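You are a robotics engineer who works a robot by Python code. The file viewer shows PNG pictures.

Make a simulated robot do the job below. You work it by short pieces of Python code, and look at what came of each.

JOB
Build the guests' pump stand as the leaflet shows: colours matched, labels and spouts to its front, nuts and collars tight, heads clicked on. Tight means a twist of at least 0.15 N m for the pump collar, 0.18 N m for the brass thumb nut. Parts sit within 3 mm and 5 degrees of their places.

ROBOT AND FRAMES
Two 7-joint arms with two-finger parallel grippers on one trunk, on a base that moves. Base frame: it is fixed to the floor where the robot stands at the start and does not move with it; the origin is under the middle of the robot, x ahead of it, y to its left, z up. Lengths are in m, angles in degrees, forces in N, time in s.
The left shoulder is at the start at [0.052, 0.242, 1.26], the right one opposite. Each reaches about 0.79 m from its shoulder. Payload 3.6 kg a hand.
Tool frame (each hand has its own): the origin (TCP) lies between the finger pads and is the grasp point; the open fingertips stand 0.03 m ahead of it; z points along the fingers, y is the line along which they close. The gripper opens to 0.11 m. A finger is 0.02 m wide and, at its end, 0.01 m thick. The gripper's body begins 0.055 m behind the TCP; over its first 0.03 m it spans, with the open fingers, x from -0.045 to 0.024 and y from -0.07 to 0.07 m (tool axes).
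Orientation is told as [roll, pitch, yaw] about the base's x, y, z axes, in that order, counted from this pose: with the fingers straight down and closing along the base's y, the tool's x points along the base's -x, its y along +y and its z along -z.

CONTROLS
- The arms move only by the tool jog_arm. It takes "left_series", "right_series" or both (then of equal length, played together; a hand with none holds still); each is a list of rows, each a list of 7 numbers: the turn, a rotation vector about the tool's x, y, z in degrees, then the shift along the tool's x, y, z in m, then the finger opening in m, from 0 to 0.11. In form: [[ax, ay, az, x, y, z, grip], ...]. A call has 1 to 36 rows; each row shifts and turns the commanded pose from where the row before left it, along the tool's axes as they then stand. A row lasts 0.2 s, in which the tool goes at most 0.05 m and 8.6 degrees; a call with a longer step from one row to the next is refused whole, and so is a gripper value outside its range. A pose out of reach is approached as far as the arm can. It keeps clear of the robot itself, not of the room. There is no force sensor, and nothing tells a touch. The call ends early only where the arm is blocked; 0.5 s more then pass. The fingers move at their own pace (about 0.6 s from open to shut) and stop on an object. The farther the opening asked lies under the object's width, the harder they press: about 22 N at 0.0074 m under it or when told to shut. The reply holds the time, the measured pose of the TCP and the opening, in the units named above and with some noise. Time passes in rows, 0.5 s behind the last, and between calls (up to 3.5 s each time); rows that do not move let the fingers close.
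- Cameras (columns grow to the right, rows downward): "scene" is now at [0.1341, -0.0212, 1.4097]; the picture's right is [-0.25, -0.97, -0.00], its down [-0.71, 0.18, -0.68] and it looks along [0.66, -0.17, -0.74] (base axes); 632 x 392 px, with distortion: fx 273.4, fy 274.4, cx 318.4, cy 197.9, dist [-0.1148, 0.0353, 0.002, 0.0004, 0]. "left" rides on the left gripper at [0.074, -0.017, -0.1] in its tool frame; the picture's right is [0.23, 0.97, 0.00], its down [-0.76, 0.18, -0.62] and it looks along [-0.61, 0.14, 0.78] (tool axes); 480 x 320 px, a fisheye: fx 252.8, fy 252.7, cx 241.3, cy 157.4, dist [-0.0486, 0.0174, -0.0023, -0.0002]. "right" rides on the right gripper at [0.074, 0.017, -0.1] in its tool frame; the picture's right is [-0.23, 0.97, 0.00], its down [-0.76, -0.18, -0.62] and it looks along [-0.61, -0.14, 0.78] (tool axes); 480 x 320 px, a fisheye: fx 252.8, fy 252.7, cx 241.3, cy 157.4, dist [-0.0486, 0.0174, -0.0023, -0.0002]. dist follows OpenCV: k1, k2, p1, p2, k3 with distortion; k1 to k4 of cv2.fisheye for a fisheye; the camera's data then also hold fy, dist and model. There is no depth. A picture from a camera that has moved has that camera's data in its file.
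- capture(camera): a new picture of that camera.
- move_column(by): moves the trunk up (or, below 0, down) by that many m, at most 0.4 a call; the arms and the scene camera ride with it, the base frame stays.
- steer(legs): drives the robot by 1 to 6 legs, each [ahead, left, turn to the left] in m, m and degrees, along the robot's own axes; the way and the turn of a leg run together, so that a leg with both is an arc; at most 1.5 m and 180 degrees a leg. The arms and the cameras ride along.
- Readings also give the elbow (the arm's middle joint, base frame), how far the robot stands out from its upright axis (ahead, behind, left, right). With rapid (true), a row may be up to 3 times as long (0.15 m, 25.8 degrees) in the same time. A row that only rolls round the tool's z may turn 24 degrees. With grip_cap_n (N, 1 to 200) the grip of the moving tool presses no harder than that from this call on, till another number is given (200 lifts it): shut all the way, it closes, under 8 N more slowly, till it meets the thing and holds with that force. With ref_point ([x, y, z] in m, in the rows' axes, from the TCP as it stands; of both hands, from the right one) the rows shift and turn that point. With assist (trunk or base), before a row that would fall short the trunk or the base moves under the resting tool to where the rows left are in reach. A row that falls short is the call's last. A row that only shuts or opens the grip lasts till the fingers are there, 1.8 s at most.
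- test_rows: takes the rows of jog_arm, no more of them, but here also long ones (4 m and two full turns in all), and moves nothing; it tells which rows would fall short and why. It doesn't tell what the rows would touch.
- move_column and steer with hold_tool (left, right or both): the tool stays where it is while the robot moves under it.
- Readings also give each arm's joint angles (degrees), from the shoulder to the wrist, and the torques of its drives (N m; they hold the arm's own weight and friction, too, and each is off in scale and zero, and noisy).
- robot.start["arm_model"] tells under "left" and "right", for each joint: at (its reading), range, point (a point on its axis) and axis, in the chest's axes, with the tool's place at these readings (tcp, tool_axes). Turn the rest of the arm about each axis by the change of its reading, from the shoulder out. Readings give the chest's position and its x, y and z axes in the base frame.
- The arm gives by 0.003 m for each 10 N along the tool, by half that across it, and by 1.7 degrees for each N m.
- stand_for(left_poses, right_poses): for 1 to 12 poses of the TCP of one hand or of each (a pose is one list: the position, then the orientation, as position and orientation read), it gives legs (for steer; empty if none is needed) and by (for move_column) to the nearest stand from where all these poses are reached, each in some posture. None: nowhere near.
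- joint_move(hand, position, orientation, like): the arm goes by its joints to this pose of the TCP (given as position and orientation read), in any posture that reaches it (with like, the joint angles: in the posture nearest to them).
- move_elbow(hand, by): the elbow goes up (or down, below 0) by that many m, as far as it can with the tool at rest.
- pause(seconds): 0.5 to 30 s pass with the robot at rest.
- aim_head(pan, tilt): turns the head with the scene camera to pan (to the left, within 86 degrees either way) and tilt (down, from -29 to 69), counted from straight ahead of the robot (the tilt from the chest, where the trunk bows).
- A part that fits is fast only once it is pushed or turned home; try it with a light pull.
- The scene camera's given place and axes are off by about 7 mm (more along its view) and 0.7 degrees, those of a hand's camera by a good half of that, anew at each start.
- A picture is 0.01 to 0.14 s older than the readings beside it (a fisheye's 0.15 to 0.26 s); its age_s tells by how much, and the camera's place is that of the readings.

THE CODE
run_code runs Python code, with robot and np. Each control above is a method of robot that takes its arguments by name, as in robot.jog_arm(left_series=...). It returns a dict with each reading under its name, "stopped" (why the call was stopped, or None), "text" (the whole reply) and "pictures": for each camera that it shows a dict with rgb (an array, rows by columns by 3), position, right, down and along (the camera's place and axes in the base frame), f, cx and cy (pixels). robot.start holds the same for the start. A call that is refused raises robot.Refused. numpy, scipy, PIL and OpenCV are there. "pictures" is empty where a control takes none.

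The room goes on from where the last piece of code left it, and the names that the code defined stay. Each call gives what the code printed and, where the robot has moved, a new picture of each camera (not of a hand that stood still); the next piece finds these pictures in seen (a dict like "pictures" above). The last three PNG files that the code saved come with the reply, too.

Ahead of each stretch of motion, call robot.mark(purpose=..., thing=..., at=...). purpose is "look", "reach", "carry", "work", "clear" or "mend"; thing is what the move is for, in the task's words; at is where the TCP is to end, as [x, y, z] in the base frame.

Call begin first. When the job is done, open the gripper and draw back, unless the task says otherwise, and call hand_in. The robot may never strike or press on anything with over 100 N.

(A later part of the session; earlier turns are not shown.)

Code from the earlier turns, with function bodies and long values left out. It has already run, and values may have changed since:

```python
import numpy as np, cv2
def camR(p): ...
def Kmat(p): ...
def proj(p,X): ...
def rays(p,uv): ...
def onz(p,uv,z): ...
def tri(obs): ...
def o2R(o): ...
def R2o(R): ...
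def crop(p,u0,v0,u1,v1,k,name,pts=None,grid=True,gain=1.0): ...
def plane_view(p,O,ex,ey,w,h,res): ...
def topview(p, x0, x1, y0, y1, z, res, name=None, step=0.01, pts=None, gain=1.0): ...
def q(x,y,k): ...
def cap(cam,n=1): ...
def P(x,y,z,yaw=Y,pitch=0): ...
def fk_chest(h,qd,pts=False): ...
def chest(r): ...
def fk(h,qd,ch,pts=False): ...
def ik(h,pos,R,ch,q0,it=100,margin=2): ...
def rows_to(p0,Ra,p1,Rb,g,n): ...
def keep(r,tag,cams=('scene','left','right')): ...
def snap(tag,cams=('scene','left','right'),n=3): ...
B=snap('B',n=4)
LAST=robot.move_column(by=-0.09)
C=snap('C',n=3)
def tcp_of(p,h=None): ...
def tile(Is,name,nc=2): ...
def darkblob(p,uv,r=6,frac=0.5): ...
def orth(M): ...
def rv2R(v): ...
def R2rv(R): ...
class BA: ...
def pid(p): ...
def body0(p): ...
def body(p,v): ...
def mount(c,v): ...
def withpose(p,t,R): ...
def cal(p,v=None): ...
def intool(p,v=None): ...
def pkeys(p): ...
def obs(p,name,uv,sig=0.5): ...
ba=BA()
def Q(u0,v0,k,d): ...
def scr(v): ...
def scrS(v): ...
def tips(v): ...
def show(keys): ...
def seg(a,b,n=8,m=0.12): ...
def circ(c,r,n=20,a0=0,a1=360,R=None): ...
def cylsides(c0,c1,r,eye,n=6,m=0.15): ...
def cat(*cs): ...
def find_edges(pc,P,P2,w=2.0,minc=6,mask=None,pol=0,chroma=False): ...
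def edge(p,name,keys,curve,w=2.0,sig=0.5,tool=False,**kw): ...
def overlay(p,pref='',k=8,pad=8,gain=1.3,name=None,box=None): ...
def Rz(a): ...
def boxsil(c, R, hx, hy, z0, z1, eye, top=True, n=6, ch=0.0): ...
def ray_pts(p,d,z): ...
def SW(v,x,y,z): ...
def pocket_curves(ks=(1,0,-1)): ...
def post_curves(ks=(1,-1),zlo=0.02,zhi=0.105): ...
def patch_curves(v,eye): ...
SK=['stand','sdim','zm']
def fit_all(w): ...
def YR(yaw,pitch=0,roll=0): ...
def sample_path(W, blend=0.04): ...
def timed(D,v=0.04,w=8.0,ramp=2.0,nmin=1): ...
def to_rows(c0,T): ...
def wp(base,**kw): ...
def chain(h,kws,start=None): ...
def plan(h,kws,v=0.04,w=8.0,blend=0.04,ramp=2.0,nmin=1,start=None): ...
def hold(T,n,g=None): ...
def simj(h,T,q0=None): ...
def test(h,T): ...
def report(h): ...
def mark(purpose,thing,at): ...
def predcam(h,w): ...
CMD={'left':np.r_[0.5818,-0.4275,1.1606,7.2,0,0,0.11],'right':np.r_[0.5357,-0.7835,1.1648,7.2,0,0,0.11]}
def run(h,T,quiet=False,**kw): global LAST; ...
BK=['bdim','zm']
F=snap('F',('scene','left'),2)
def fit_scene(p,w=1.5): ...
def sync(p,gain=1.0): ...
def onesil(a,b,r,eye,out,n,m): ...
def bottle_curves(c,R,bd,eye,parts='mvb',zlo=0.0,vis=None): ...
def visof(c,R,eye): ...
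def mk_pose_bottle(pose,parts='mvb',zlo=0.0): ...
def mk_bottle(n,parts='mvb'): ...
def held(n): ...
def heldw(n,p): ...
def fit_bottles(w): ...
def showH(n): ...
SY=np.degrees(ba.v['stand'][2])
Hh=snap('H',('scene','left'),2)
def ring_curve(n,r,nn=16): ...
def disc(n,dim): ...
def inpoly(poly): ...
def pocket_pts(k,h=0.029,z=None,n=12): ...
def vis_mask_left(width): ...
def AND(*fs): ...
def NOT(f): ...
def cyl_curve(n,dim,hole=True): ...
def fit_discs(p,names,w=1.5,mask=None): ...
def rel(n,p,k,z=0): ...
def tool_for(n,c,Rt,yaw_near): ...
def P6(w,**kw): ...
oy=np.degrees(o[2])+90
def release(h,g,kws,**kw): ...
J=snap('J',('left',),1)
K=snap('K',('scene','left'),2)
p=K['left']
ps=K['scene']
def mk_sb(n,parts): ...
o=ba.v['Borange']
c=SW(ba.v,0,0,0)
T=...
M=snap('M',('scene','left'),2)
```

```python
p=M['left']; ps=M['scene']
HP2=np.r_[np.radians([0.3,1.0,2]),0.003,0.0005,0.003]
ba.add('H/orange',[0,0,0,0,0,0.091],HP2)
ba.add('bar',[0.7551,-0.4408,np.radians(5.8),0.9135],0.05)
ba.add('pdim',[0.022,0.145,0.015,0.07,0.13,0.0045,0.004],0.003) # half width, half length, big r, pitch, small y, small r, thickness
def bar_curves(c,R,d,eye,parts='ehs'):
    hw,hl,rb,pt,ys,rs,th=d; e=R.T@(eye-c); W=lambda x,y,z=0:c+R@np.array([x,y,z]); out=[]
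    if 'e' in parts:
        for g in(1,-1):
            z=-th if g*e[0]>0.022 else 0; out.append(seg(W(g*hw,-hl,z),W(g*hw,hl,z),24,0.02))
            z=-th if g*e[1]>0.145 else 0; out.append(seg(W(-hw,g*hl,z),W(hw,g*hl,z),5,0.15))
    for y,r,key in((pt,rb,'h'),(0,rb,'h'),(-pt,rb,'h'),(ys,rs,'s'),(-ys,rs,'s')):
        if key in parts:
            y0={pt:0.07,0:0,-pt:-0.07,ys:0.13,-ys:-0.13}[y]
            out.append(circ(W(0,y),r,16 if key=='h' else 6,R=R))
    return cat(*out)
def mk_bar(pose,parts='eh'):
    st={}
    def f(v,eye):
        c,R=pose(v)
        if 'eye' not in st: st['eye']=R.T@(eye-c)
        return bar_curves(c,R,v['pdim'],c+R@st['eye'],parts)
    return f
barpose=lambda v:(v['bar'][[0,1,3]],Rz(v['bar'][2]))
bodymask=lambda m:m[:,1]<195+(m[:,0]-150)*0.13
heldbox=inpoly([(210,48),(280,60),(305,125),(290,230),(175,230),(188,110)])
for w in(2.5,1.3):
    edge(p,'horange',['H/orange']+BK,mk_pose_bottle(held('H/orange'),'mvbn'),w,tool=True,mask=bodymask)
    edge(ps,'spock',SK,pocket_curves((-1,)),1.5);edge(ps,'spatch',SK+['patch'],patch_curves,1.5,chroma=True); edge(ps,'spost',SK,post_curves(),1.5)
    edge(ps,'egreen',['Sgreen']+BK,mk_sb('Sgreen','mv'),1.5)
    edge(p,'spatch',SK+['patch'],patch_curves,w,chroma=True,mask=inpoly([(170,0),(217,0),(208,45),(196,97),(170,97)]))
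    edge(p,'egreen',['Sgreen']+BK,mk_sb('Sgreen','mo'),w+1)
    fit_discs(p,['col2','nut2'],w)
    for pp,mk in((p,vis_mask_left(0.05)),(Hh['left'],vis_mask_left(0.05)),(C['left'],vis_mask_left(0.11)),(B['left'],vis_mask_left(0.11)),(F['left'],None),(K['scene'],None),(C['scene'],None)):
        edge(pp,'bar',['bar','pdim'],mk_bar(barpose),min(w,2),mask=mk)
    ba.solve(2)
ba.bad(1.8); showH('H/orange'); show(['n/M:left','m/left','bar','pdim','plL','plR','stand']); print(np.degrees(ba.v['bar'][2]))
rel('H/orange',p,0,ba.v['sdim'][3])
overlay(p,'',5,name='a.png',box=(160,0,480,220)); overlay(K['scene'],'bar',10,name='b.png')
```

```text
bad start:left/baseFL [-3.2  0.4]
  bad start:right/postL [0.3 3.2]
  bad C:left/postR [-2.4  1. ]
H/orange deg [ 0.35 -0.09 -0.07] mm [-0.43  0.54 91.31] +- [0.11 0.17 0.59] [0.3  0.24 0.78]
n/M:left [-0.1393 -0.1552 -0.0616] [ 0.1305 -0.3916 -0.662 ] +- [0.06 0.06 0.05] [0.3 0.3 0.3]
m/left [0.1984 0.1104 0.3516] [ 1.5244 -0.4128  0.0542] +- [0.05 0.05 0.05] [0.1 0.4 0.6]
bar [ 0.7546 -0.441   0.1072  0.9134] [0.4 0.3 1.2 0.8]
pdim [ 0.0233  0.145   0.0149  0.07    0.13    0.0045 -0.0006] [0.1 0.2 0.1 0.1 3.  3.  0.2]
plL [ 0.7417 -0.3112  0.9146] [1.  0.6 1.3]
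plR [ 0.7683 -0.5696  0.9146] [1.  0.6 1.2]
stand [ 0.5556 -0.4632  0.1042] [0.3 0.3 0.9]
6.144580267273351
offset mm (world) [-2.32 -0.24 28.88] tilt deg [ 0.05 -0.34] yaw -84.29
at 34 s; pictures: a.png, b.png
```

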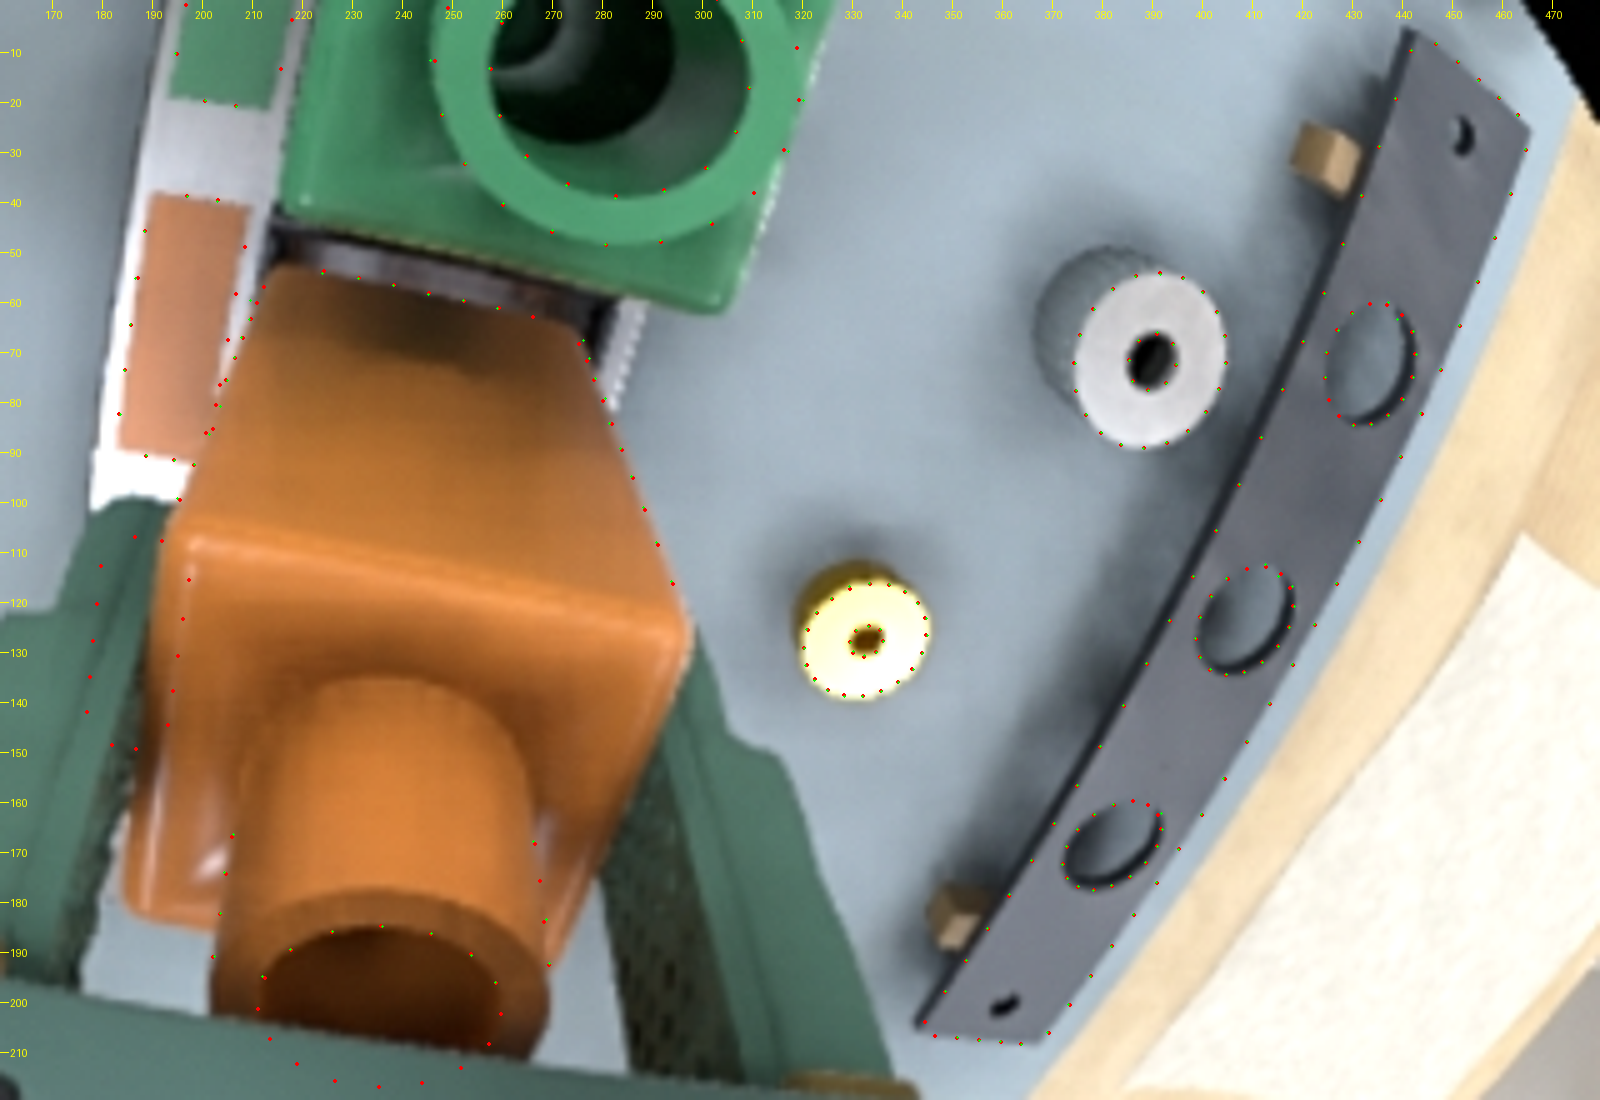

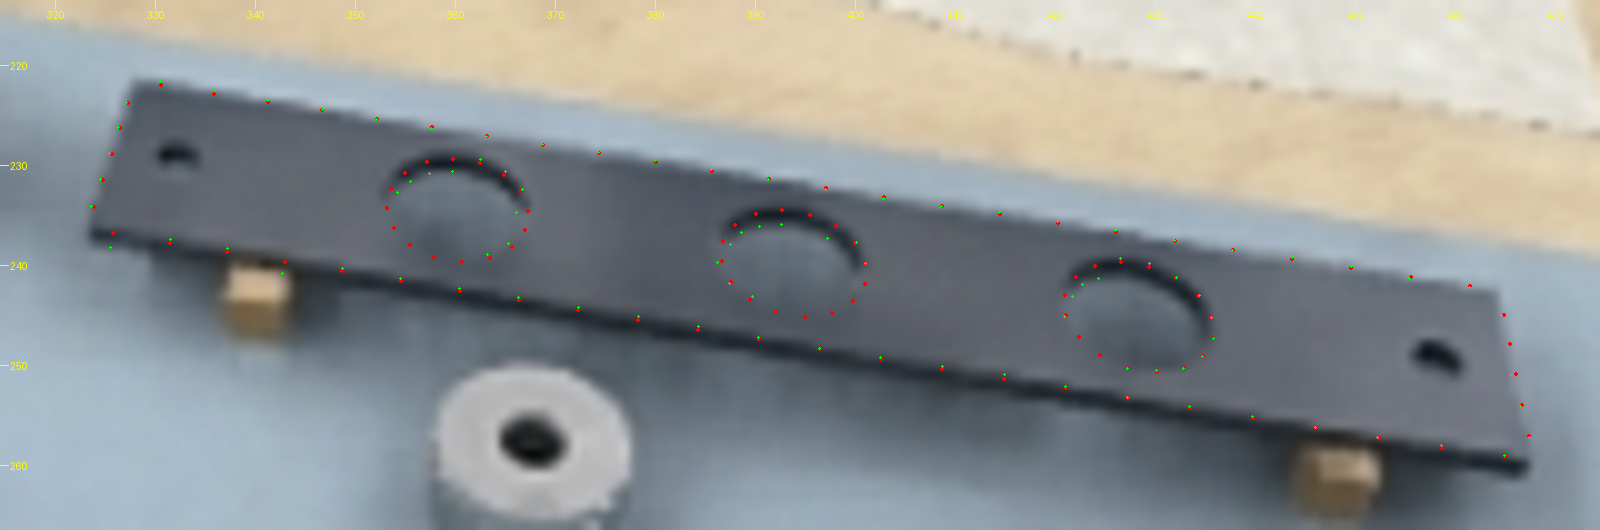

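```python
sync(p)
tg=tool_for('H/orange',SW(ba.v,0,0,ba.v['sdim'][3]),Rz(ba.v['stand'][2]-np.pi/2),-84); print(tg)
T=plan('left',[P6(tg+[0,0,0.026,0,0,0]),dict(z=tg[2])],v=0.008,blend=0.0015,ramp=1.5)
run('left',T)
N=snap('N',('scene','left'),1); p=N['left']
fit_discs(p,['col2','nut2'],2.5); edge(p,'egreen',['Sgreen']+BK,mk_sb('Sgreen','mo'),3);edge(p,'bar',['bar','pdim'],mk_bar(barpose),2,mask=vis_mask_left(0.05))
ba.solve(3,free=['n/N:left']); show(['n/N:left']); rel('H/orange',p,0,ba.v['sdim'][3])
```

```text
sync mm [-2.8  0.  -4.5] deg(y,p,r) [-0.21  0.11 -0.01]
[  0.5556  -0.4629   0.9976 -83.9613   0.0853  -0.3541]
t35.7 left cmd [ 0.5556 -0.4629  0.9976] [-84.    0.1  -0.4] err mm [0.7 0.2 0.5] deg [ 0.2 -0.1 -0.1] w 0.0495 stop None
    q [107.9, 7.7, -95.4, 105.3, 128.8, -101.1, 36.8] tq [13.23, -1.63, 5.22, -1.46, -0.05, 0.0, 0.24] chest z 1.1741 elb [0.5253, -0.1783, 1.2164]
n/N:left [-0.1829  0.0453  0.0084] [-0.178   0.14    0.0526] +- [0.04 0.03 0.03] [0.1 0.1 0.2]
offset mm (world) [0.84 0.46 0.73] tilt deg [ 0.02 -0.08] yaw -84.14
at 36 s; pictures: scene, left
```

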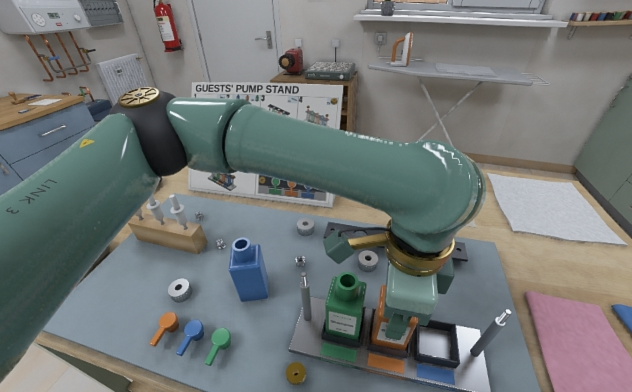

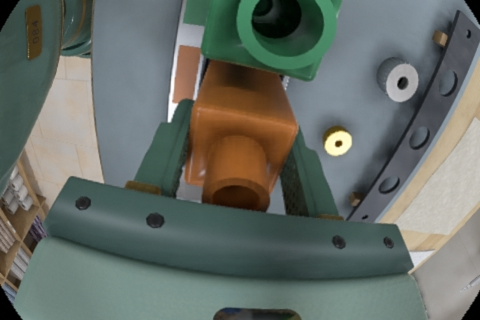

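```python
run('left',[wp(CMD['left'],d=[-0.0007,-0.0003,-0.0006])],quiet=True) if False else None
mark('clear','orange bottle',[0.555,-0.463,1.078])
a=wp(CMD['left'],d=[-0.0007,-0.0003,-0.0006]); st=wp(a,g=0.068)
run('left',np.vstack([a,st,plan('left',[dict(z=1.078,g=0.072,pitch=0,roll=0)],start=st,ramp=1.5)]))
O=snap('O',('left',),1)
b=ba.v['Bblue']; by=np.degrees(b[2])-270
mark('reach','blue bottle',[b[0],b[1],0.986])
T=plan('left',[dict(p=[0.565,-0.35,1.10],yaw=-150,g=0.078),dict(p=[b[0],b[1],1.085],yaw=by),dict(z=1.052)],v=0.045,w=8.4,blend=0.04)
print(len(T),test('left',T)); run('left',T)
P_=snap('P',('scene','left'),2)
```

```text
t37.4 left cmd [ 0.5549 -0.4632  1.078 ] [-84.   0.   0.] err mm [2.  0.8 1.1] deg [ 0.2  0.2 -0.1] w 0.0717 stop None
    q [118.4, 7.9, -91.4, 102.3, 142.7, -106.0, 36.1] tq [13.24, -1.66, 4.77, -2.67, 0.17, -0.01, 0.3] chest z 1.1741 elb [0.5138, -0.1798, 1.2737]
22 every row is in reach
t42.1 left cmd [ 0.5653 -0.2178  1.052 ] [-240.8    0.     0. ] err mm [ 0.8 -0.1  1.2] deg [-0.   0.1  0.2] w 0.0779 stop None
    q [95.2, 49.2, -70.9, 119.3, 145.0, -133.2, -128.2] tq [12.83, -3.05, 4.28, -0.85, 0.09, 0.05, 0.32] chest z 1.174 elb [0.4155, 0.0147, 1.1674]
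at 42 s; pictures: scene, left
```

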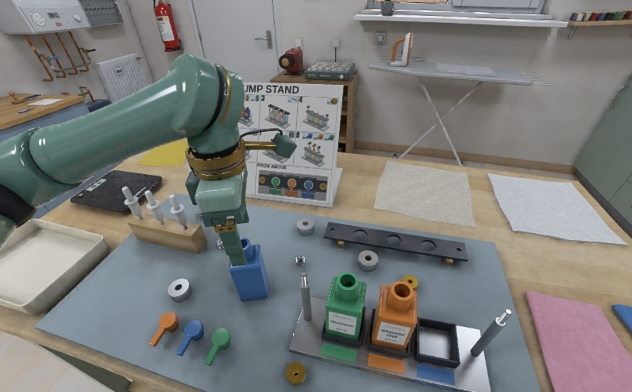

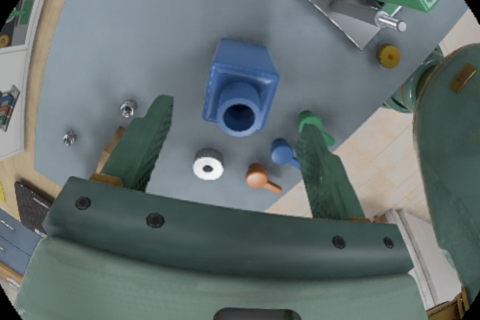

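```python
p=P_['left']; ps=P_['scene']
ba.add('Sorange',np.r_[SW(ba.v,0,0,0)[:2],ba.v['stand'][2]+np.pi,ba.v['zm']+ba.v['sdim'][3]],0.05)
for w in(2.5,1.3):
    edge(p,'eblue',['Bblue']+BK,mk_bottle('Bblue','mvb'),w,chroma=True)
    fit_discs(p,['col1','nut1'],w)
    edge(p,'spost',SK,post_curves((1,),0.02,0.10),w)
    edge(ps,'spock',SK,pocket_curves((-1,)),1.5);edge(ps,'spatch',SK+['patch'],patch_curves,1.5,chroma=True); edge(ps,'spost',SK,post_curves(),1.5)
    edge(ps,'egreen',['Sgreen']+BK,mk_sb('Sgreen','mv'),1.5); edge(ps,'eorange',['Sorange']+BK,mk_sb('Sorange','mv'),w)
    edge(O['left'],'eorange',['Sorange']+BK,mk_sb('Sorange','mo'),w); edge(O['left'],'egreen',['Sgreen']+BK,mk_sb('Sgreen','mo'),w)
    fit_discs(O['left'],['col2','nut2'],w,mask=vis_mask_left(0.072)); edge(O['left'],'bar',['bar','pdim'],mk_bar(barpose),min(w,2),mask=vis_mask_left(0.072))
    ba.solve(2)
ba.bad(1.8); show(['Bblue','Sorange','Sgreen','n/P:left','n/O:left','m/left','zm']); print(np.degrees([ba.v[k][2] for k in('Bblue','Sorange','Sgreen')]),SW(ba.v,0,0,ba.v['sdim'][3]))
overlay(p,'',5,name='a.png',box=(50,0,430,200))
```

```text
bad start:left/baseFL [-3.2  0.4]
  bad start:right/postL [0.4 3.2]
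  bad C:left/postR [-2.3  1.1]
Bblue [ 0.5654 -0.2178  0.513 ] [0.2 0.2 7.9]
Sorange [ 0.5563 -0.4631  3.2315  0.9062] [ 0.3  0.3 10.7  0.8]
Sgreen [ 0.5484 -0.3937  3.2613  0.9064] [0.2 0.2 7.  0.8]
n/P:left [-0.0377 -0.0382  0.0235] [ 0.4158 -0.1737  1.5074] +- [0.07 0.08 0.07] [0.3 0.3 0.3]
n/O:left [-0.072   0.1484  0.0367] [-0.2546 -0.0554 -1.9517] +- [0.06 0.06 0.05] [0.2 0.2 0.4]
m/left [0.1542 0.094  0.325 ] [ 1.5728 -0.5214 -0.1053] +- [0.04 0.05 0.04] [0.1 0.4 0.5]
zm [0.8937] [0.7]
[ 29.3915 185.1524 186.8605] [ 0.5556 -0.4632  0.9064]
at 42 s; pictures: a.png
```

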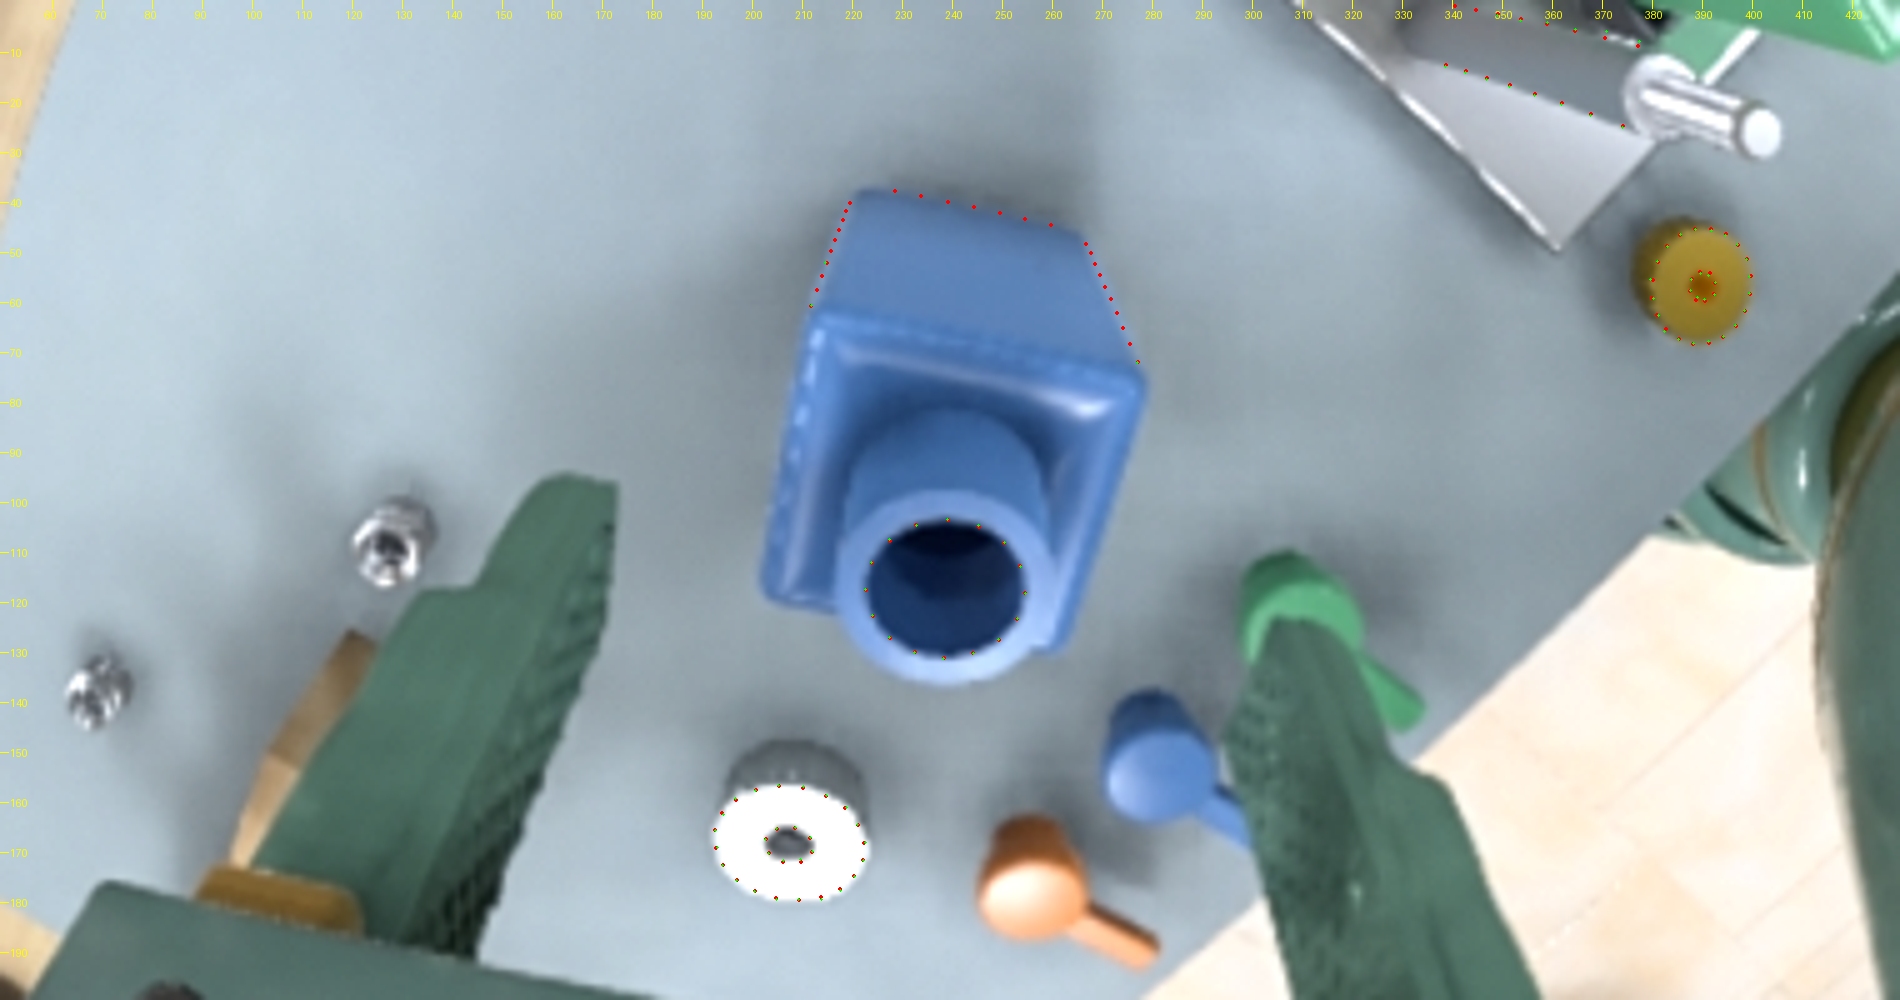

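```python
obs(p,'postL',[401.3,26.0],0.5)
ba.sg['n/P:left'][5]=0.002; ba.sg['n/O:left'][5]=0.002; ba.sg['n/K:left'][5]=0.002; ba.sg['n/J:left'][5]=0.002
sync(p); CMD['left'][2]-=0.0015; b=ba.v['Bblue']
mark('reach','blue bottle',[b[0],b[1],0.986])
T=plan('left',[dict(p=[b[0],b[1],1.035],yaw=np.degrees(b[2])-270,pitch=0,roll=0,g=0.074),dict(z=0.986,g=0.066)],v=0.022,blend=0.01)
run('left',hold(T,1,0.041))
assert 0.046<LAST['left_gripper_width']<0.054
c=SW(ba.v,0,-0.07,0)
mark('carry','blue bottle',[c[0],c[1],0.998])
T=plan('left',[dict(z=1.048,x=0.572),dict(p=[0.645,-0.28,1.052],yaw=-205),dict(p=[0.665,-0.45,1.05],yaw=-112),dict(p=[0.635,-0.525,1.046],yaw=SY-90),dict(p=[c[0]+0.002,c[1],1.032])],v=0.042,w=8.4,blend=0.035)
T=hold(T,1)
print(len(T),test('left',T))
run('left',T)
Q_=snap('Q',('scene','left'),2)
```

```text
sync mm [ 1.5 -0.2  2.9] deg(y,p,r) [0.26 0.04 0.08]
t44.2 left cmd [ 0.5654 -0.2178  0.986 ] [-240.6    0.     0. ] err mm [2.  0.3 0.6] deg [0.1 0.  0. ] w 0.0498 stop None
    q [82.4, 49.5, -68.9, 121.0, 131.0, -128.7, -132.7] tq [11.99, -1.8, 4.64, 0.29, -0.03, 0.0, 0.27] chest z 1.174 elb [0.4075, 0.0192, 1.1188]
24 every row is in reach
t49.2 left cmd [ 0.5649 -0.5328  1.032 ] [-84.   0.   0.] err mm [-2.7  0.8 -1.2] deg [ 0.1 -0.1 -0.3] w 0.0497 stop None
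    q [125.0, -6.9, -105.9, 91.7, 141.0, -85.4, 24.2] tq [12.23, 1.39, 4.67, -3.51, 0.12, -0.02, 0.25] chest z 1.1746 elb [0.5063, -0.2585, 1.2998]
at 49 s; pictures: scene, left
```

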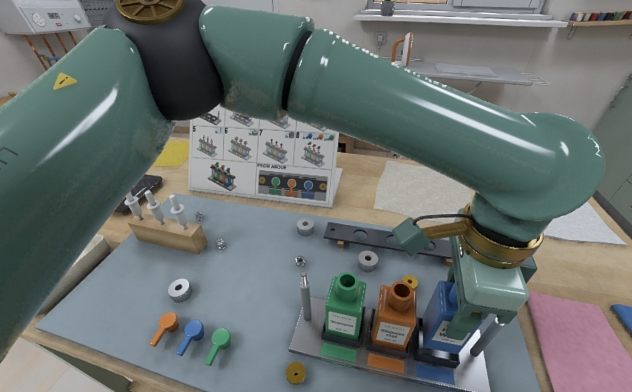

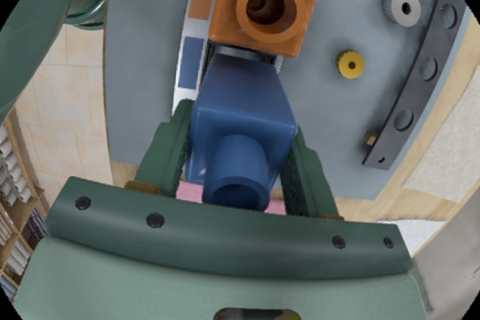

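```python
p=Q_['left']; ps=Q_['scene']
ba.add('H/blue',[0,0,0,0,0,0.092],HP2)
def bar_curves(c,R,d,eye,parts='ehs'):
    hw,hl,rb,pt,ys,rs,th=d; e=R.T@(eye-c); W=lambda x,y,z=0:c+R@np.array([x,y,z]); out=[]
    if 'e' in parts:
        for g in(1,-1):
            z=-th if g*e[0]>0.024 else 0; out.append(seg(W(g*hw,-hl,z),W(g*hw,hl,z),24,0.02))
            z=-th if g*e[1]>0.145 else 0; out.append(seg(W(-hw,g*hl,z),W(hw,g*hl,z),5,0.15))
    for y,y0,r,key in((pt,.07,rb,'h'),(0,0,rb,'h'),(-pt,-.07,rb,'h'),(ys,.13,rs,'s'),(-ys,-.13,rs,'s')):
        if key in parts:
            a=np.degrees(np.arctan2(e[1]-y0,e[0])); n=8 if key=='h' else 3
            out.append(circ(W(0,y),r,n,a-85,a+85,R=R))          # near rim, top edge
            if key=='h': out.append(circ(W(0,y,-th),r,6,a+125,a+235,R=R))   # far rim, lower edge
    return cat(*out)
ba.v['pdim'][6]=0.004; ba.v['bar'][3]+=0.001
for w in(2.5,1.2):
    edge(p,'hblue',['H/blue']+BK,mk_pose_bottle(held('H/blue'),'mvbn'),w,tool=True,mask=bodymask,chroma=True)
    edge(ps,'spatch',SK+['patch'],patch_curves,1.5,chroma=True); edge(ps,'spost',SK,post_curves((1,)),1.5)
    edge(ps,'egreen',['Sgreen']+BK,mk_sb('Sgreen','mv'),1.5); edge(ps,'eorange',['Sorange']+BK,mk_sb('Sorange','mv'),1.5)
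    edge(p,'spatch',SK+['patch'],patch_curves,w,chroma=True,mask=inpoly([(170,0),(213,0),(206,45),(195,97),(170,97)]))
    edge(p,'eorange',['Sorange']+BK,mk_sb('Sorange','mo'),w+1)
    fit_discs(p,['col2','nut2'],w)
    for pp,mk in((p,vis_mask_left(0.05)),(M['left'],vis_mask_left(0.05)),(N['left'],vis_mask_left(0.05)),(O['left'],vis_mask_left(0.072)),(Hh['left'],vis_mask_left(0.05)),(C['left'],vis_mask_left(0.11)),(B['left'],vis_mask_left(0.11)),(F['left'],None),(K['scene'],None),(C['scene'],None)):
        edge(pp,'bar',['bar','pdim'],mk_bar(barpose),min(w,1.5),mask=mk)
    ba.solve(2)
ba.bad(1.8); showH('H/blue'); show(['n/Q:left','m/left','bar','pdim','stand','Sorange','Sgreen']); print(np.degrees(ba.v['bar'][2]))
rel('H/blue',p,-0.07,ba.v['sdim'][3])
overlay(p,'',5,name='a.png',box=(160,0,480,220)); overlay(K['scene'],'bar',10,name='b.png')
```

```text
bad start:left/baseFL [-3.2  0.4]
  bad start:right/postL [0.5 3. ]
  bad Q:left/eorange [-0.8 -3.1 -0.4  2.8 -1.4  1. ]
  bad Q:left/dcol2 [-3.9 -2.8 -1.6  0.5  2.3  0.5]
  bad Q:left/dnut2 [ 2.5 -0.2 -1.5 -3.6 -2.3 -0.4]
H/blue deg [-0.03  0.33  0.6 ] mm [-0.19 -0.12 91.12] +- [0.16 0.86 0.95] [0.51 0.3  2.07]
n/Q:left [-0.048   0.1438  0.0411] [ 0.9189 -0.2387 -0.6553] +- [0.06 0.06 0.06] [0.3 0.2 0.3]
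m/left [0.1605 0.0891 0.3401] [ 1.6087 -0.5848 -0.0911] +- [0.04 0.05 0.04] [0.1 0.4 0.5]
bar [ 0.7546 -0.4408  0.1051  0.9137] [0.4 0.3 1.1 0.7]
pdim [0.0231 0.1449 0.0149 0.0703 0.13   0.0045 0.0046] [0.1 0.2 0.1 0.1 3.  3.  0.2]
stand [ 0.5555 -0.4631  0.1038] [0.2 0.2 0.8]
Sorange [ 0.5561 -0.4629  3.2242  0.906 ] [0.3 0.2 8.  0.8]
Sgreen [ 0.5482 -0.3936  3.2591  0.9063] [0.2 0.2 6.5 0.7]
6.022893769505156
offset mm (world) [ 0.52  0.03 32.85] tilt deg [0.3 0.1] yaw -83.61
at 49 s; pictures: a.png, b.png
```

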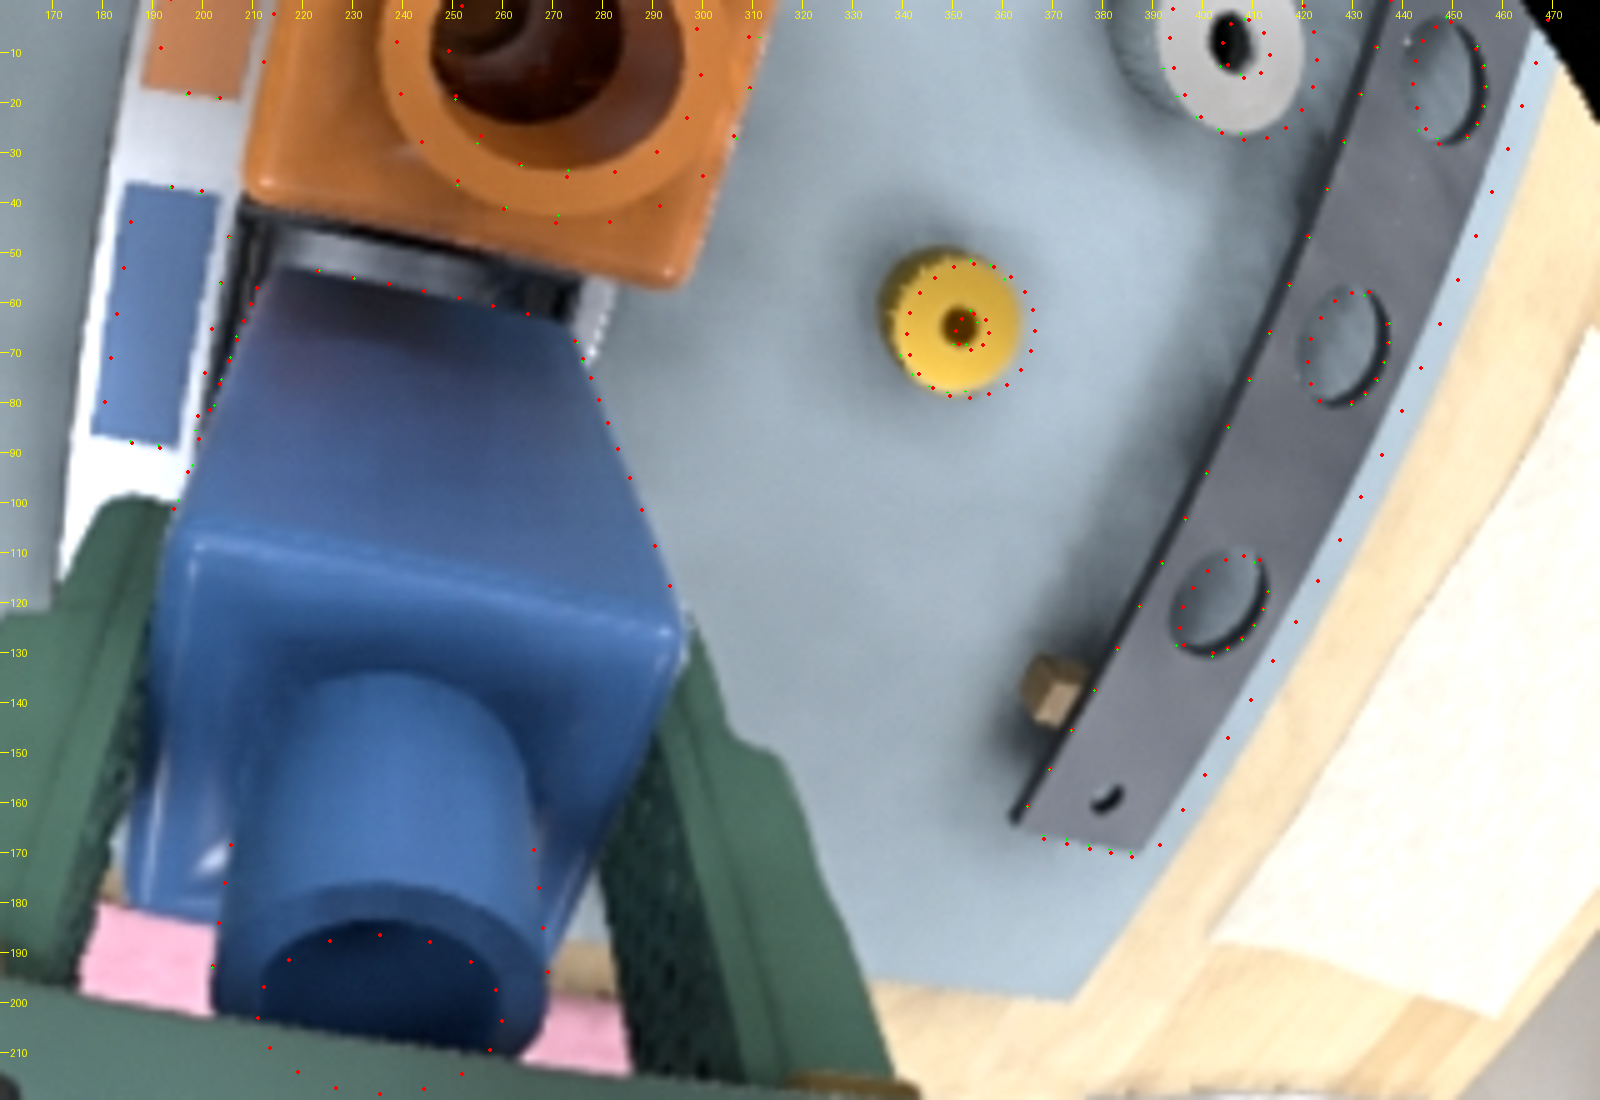

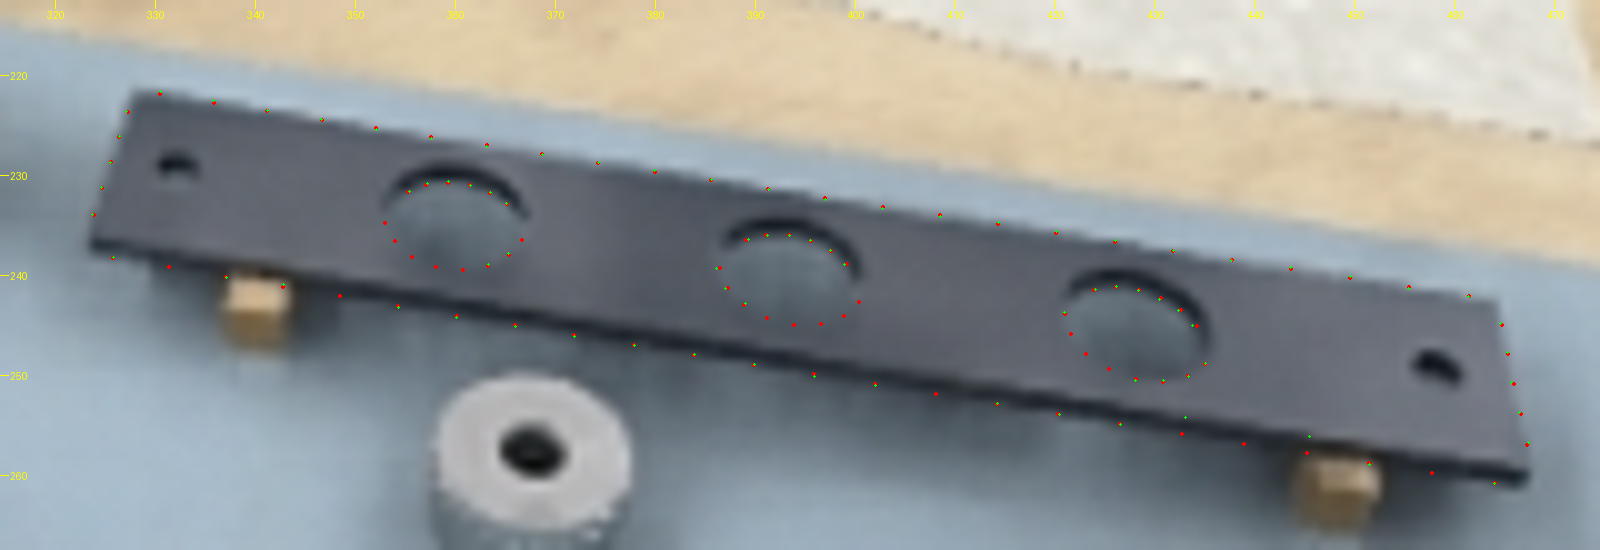

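```python
def pkeys(p):
    ba.add('n/'+pid(p),np.zeros(6),np.r_[[np.radians(0.12)]*3,[0.0012 if p['cam']!='scene' else 0.0007]*3])
    return ['n/'+pid(p),'m/'+p['cam']]+(['odo'] if p['tag']=='start' else [])
for k in ba.sg:
    if k.startswith('n/') and k.endswith('left'): ba.sg[k][3:]=np.maximum(ba.sg[k][3:],0.0012); ba.sg[k][:3]=np.radians(0.12)
def gradim(p):
    im=cv2.GaussianBlur(p['rgb'].astype(np.float32),(0,0),0.8)
    return cv2.Sobel(im,cv2.CV_32F,1,0)/8,cv2.Sobel(im,cv2.CV_32F,0,1)/8
def score(pc,G_,P,P2,mask=None):
    uv=proj(pc,P); t=proj(pc,P2)-uv; t/=np.linalg.norm(t,axis=1)[:,None]
    U=uv.astype(np.float32)[None]
    gx=cv2.remap(G_[0],U[...,0],U[...,1],cv2.INTER_LINEAR)[0]; gy=cv2.remap(G_[1],U[...,0],U[...,1],cv2.INTER_LINEAR)[0]
    g=np.linalg.norm(-t[:,1:]*gx+t[:,:1]*gy,axis=1); return np.sqrt(g).sum()
def coarse(p,curves,key=None,idx=(3,4,5),rng=(0.004,0.004,0.003),step=0.001,tool=False,mask=None):
    pkeys(p); key=key or 'n/'+pid(p); G_=gradim(p); C_=intool if tool else cal; v0=ba.v[key].copy(); best=(-1,None)
    pc=C_(p); eye=pc['position']; ok=np.ones(len(cat(*[c(ba.v,eye) for c in curves])[0]),bool)
    if mask is not None: ok=mask(proj(pc,cat(*[c(ba.v,eye) for c in curves])[0]))
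    PP=cat(*[c(ba.v,eye) for c in curves]); import itertools
    for d in itertools.product(*[np.arange(-r,r+1e-9,step) for r in rng]):
        ba.v[key][list(idx)]=v0[list(idx)]+d
        if not key.startswith('n/'): PP=cat(*[c(ba.v,eye) for c in curves])
        sc=score(C_(p),G_,PP[0][ok],PP[1][ok])
        if sc>best[0]: best=(sc,np.array(d))
    ba.v[key][list(idx)]=v0[list(idx)]+best[1]; print('coarse',key,(best[1]*1000).round(1))
ba.v['n/Q:left'][:]=0
coarse(p,[cyl_curve('nut2','ndim'),cyl_curve('col2','cdim'),mk_sb('Sorange','mo')])
coarse(p,[mk_pose_bottle(held('H/blue'),'mvbn')],key='H/blue',idx=(3,5),rng=(0.003,0.003),tool=True,mask=bodymask)
for w in(1.8,1.2):
    edge(p,'hblue',['H/blue']+BK,mk_pose_bottle(held('H/blue'),'mvbn'),w,tool=True,mask=bodymask,minc=4)
    edge(p,'spatch',SK+['patch'],patch_curves,w,chroma=True,mask=inpoly([(170,0),(213,0),(206,45),(195,97),(170,97)]))
    edge(p,'eorange',['Sorange']+BK,mk_sb('Sorange','mo'),w)
    fit_discs(p,['col2','nut2'],w)
    edge(p,'bar',['bar','pdim'],mk_bar(barpose),min(w,1.5),mask=vis_mask_left(0.05))
    ba.solve(2)
ba.bad(1.8); showH('H/blue'); show(['n/Q:left','m/left','bar','pdim','stand','Sorange','Sgreen']); print(np.degrees(ba.v['bar'][2]))
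rel('H/blue',p,-0.07,ba.v['sdim'][3])
overlay(p,'',5,name='a.png',box=(160,0,480,220))
print(body0(p)[0],tcp_of(p)[0],body(p,ba.v)[0],fk('left',LAST['left_joint angles'],chest(LAST))[0])
```

```text
coarse n/Q:left [2. 0. 2.]
coarse H/blue [0. 2.]
  bad start:left/baseFL [-3.1  0.4]
  bad start:right/postL [0.4 3. ]
H/blue deg [ 0.08 -0.15  0.39] mm [-0.7   0.01 92.22] +- [0.1  0.16 0.57] [0.34 0.23 0.82]
n/Q:left [ 0.0607 -0.199   0.0937] [ 2.4376 -0.2548 -0.1367] +- [0.06 0.06 0.05] [0.4 0.4 0.4]
m/left [0.1875 0.1363 0.3389] [ 1.4918 -0.5421  0.1077] +- [0.05 0.05 0.05] [0.2 0.4 0.7]
bar [ 0.7544 -0.4407  0.1049  0.9134] [0.5 0.4 1.3 0.9]
pdim [0.023  0.1449 0.0149 0.0701 0.13   0.0045 0.0048] [0.1 0.2 0.1 0.1 3.  3.  0.2]
stand [ 0.5554 -0.4632  0.1039] [0.4 0.3 1.1]
Sorange [ 0.5562 -0.4631  3.226   0.9053] [0.4 0.3 8.  0.9]
Sgreen [ 0.5482 -0.3937  3.257   0.9061] [0.4 0.3 6.6 0.9]
6.009333263829657
offset mm (world) [ 2.94 -0.23 32.5 ] tilt deg [-0.05 -0.41] yaw -83.77
[ 0.5625 -0.5322  1.0309] [ 0.5622 -0.532   1.0308] [ 0.565  -0.5325  1.0308] [ 0.5621 -0.5317  1.0315]
at 49 s; pictures: a.png
```

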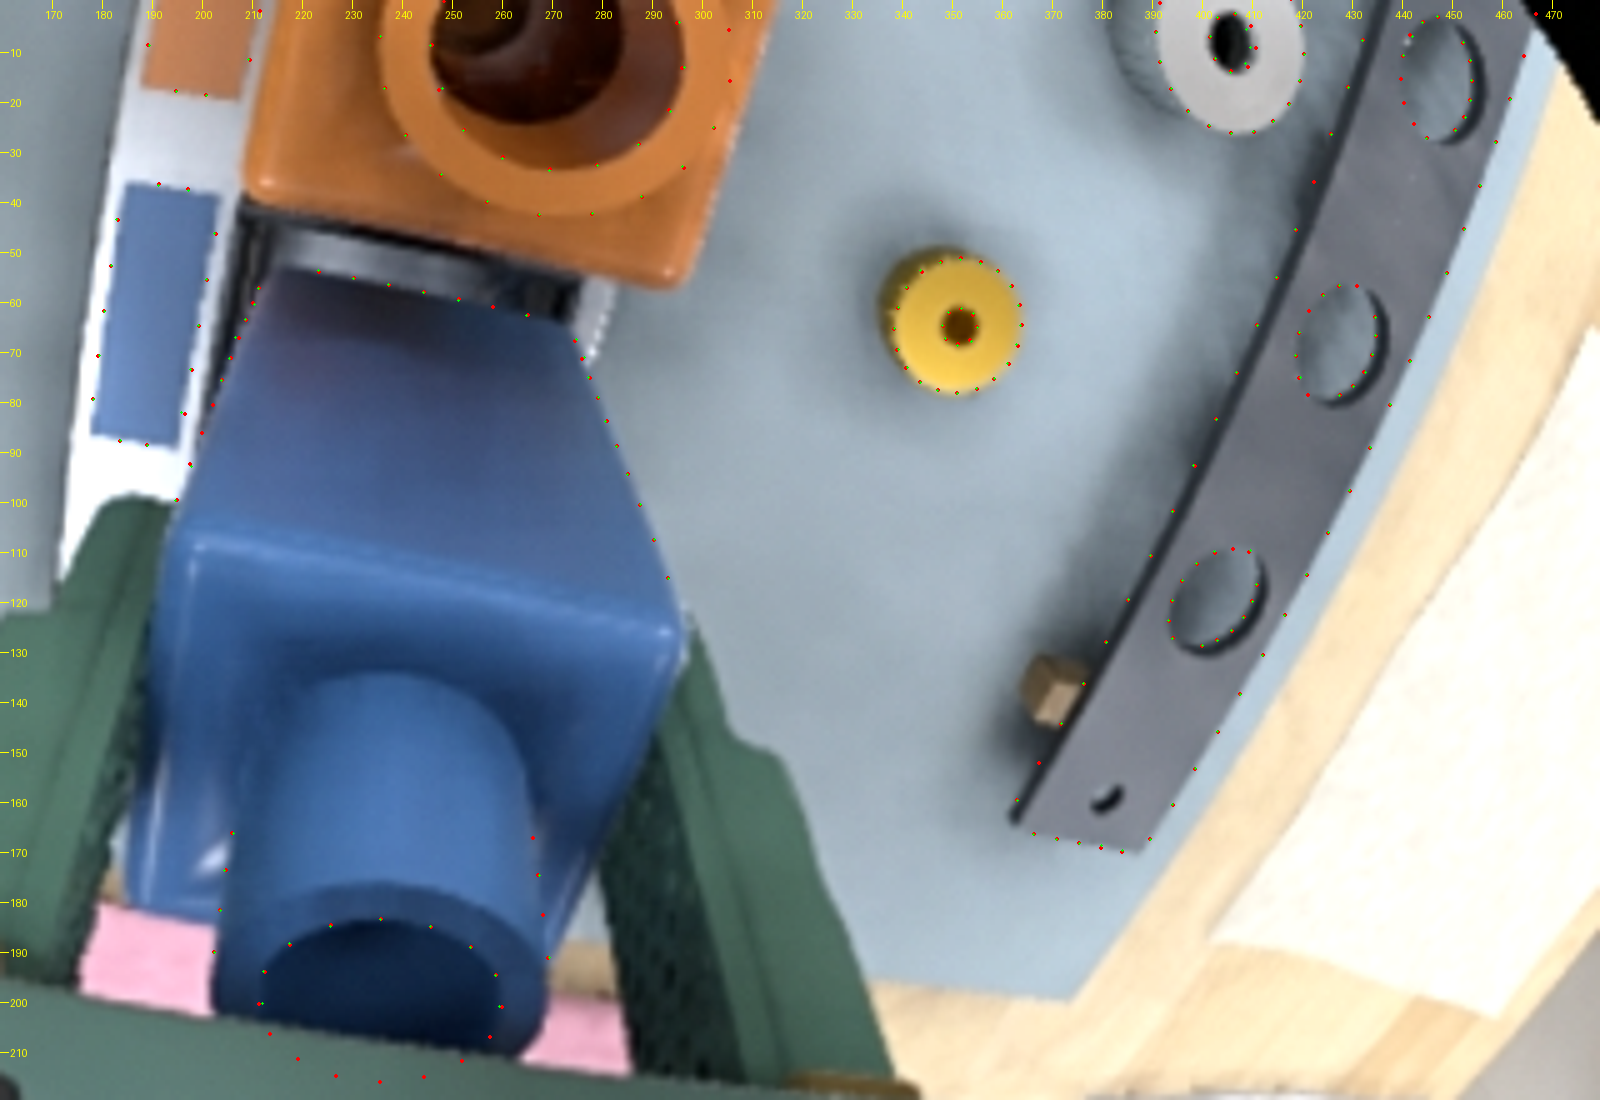

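```python
Q_.update(snap('Q',('right',),3)); pr=Q_['right']
edge(pr,'spatch',SK+['patch'],patch_curves,2.5,chroma=True,mask=lambda m:m[:,1]<26); edge(pr,'spost',SK,post_curves((-1,),0.02,0.07),2.5); fit_discs(pr,['nut2','col2'],2.5)
ba.solve(3,free=['n/Q:right']); show(['n/Q:right'])
cb,Rb=heldw('H/blue',p)(ba.v)
Is=[]
for pp,box in((pr,(370,10,470,110)),(ps,(405,270,505,370))):
    pc=cal(pp); Is.append(crop(pp,*box,9,None,pts=proj(pc,bottle_curves(cb,Rb,ba.v['bdim'],pc['position'],'vb')[0]),gain=1.7))
tile(Is,'d.png')
p2,_=cap('left',1); print(np.abs(p2['rgb'].astype(float)-p['rgb']).mean(),p2['age_s'],p['age_s'],seen['left']['age_s'],np.abs(seen['left']['rgb'].astype(float)-p['rgb']).mean())
```

```text
n/Q:right [-0.0203  0.0653  0.0212] [-0.8012  0.8473 -0.3806] +- [0.09 0.1  0.07] [0.5 0.6 0.8]
3.0107530381944443 0.192 0.192 0.192 6.537938368055555
at 49 s; pictures: d.png
```

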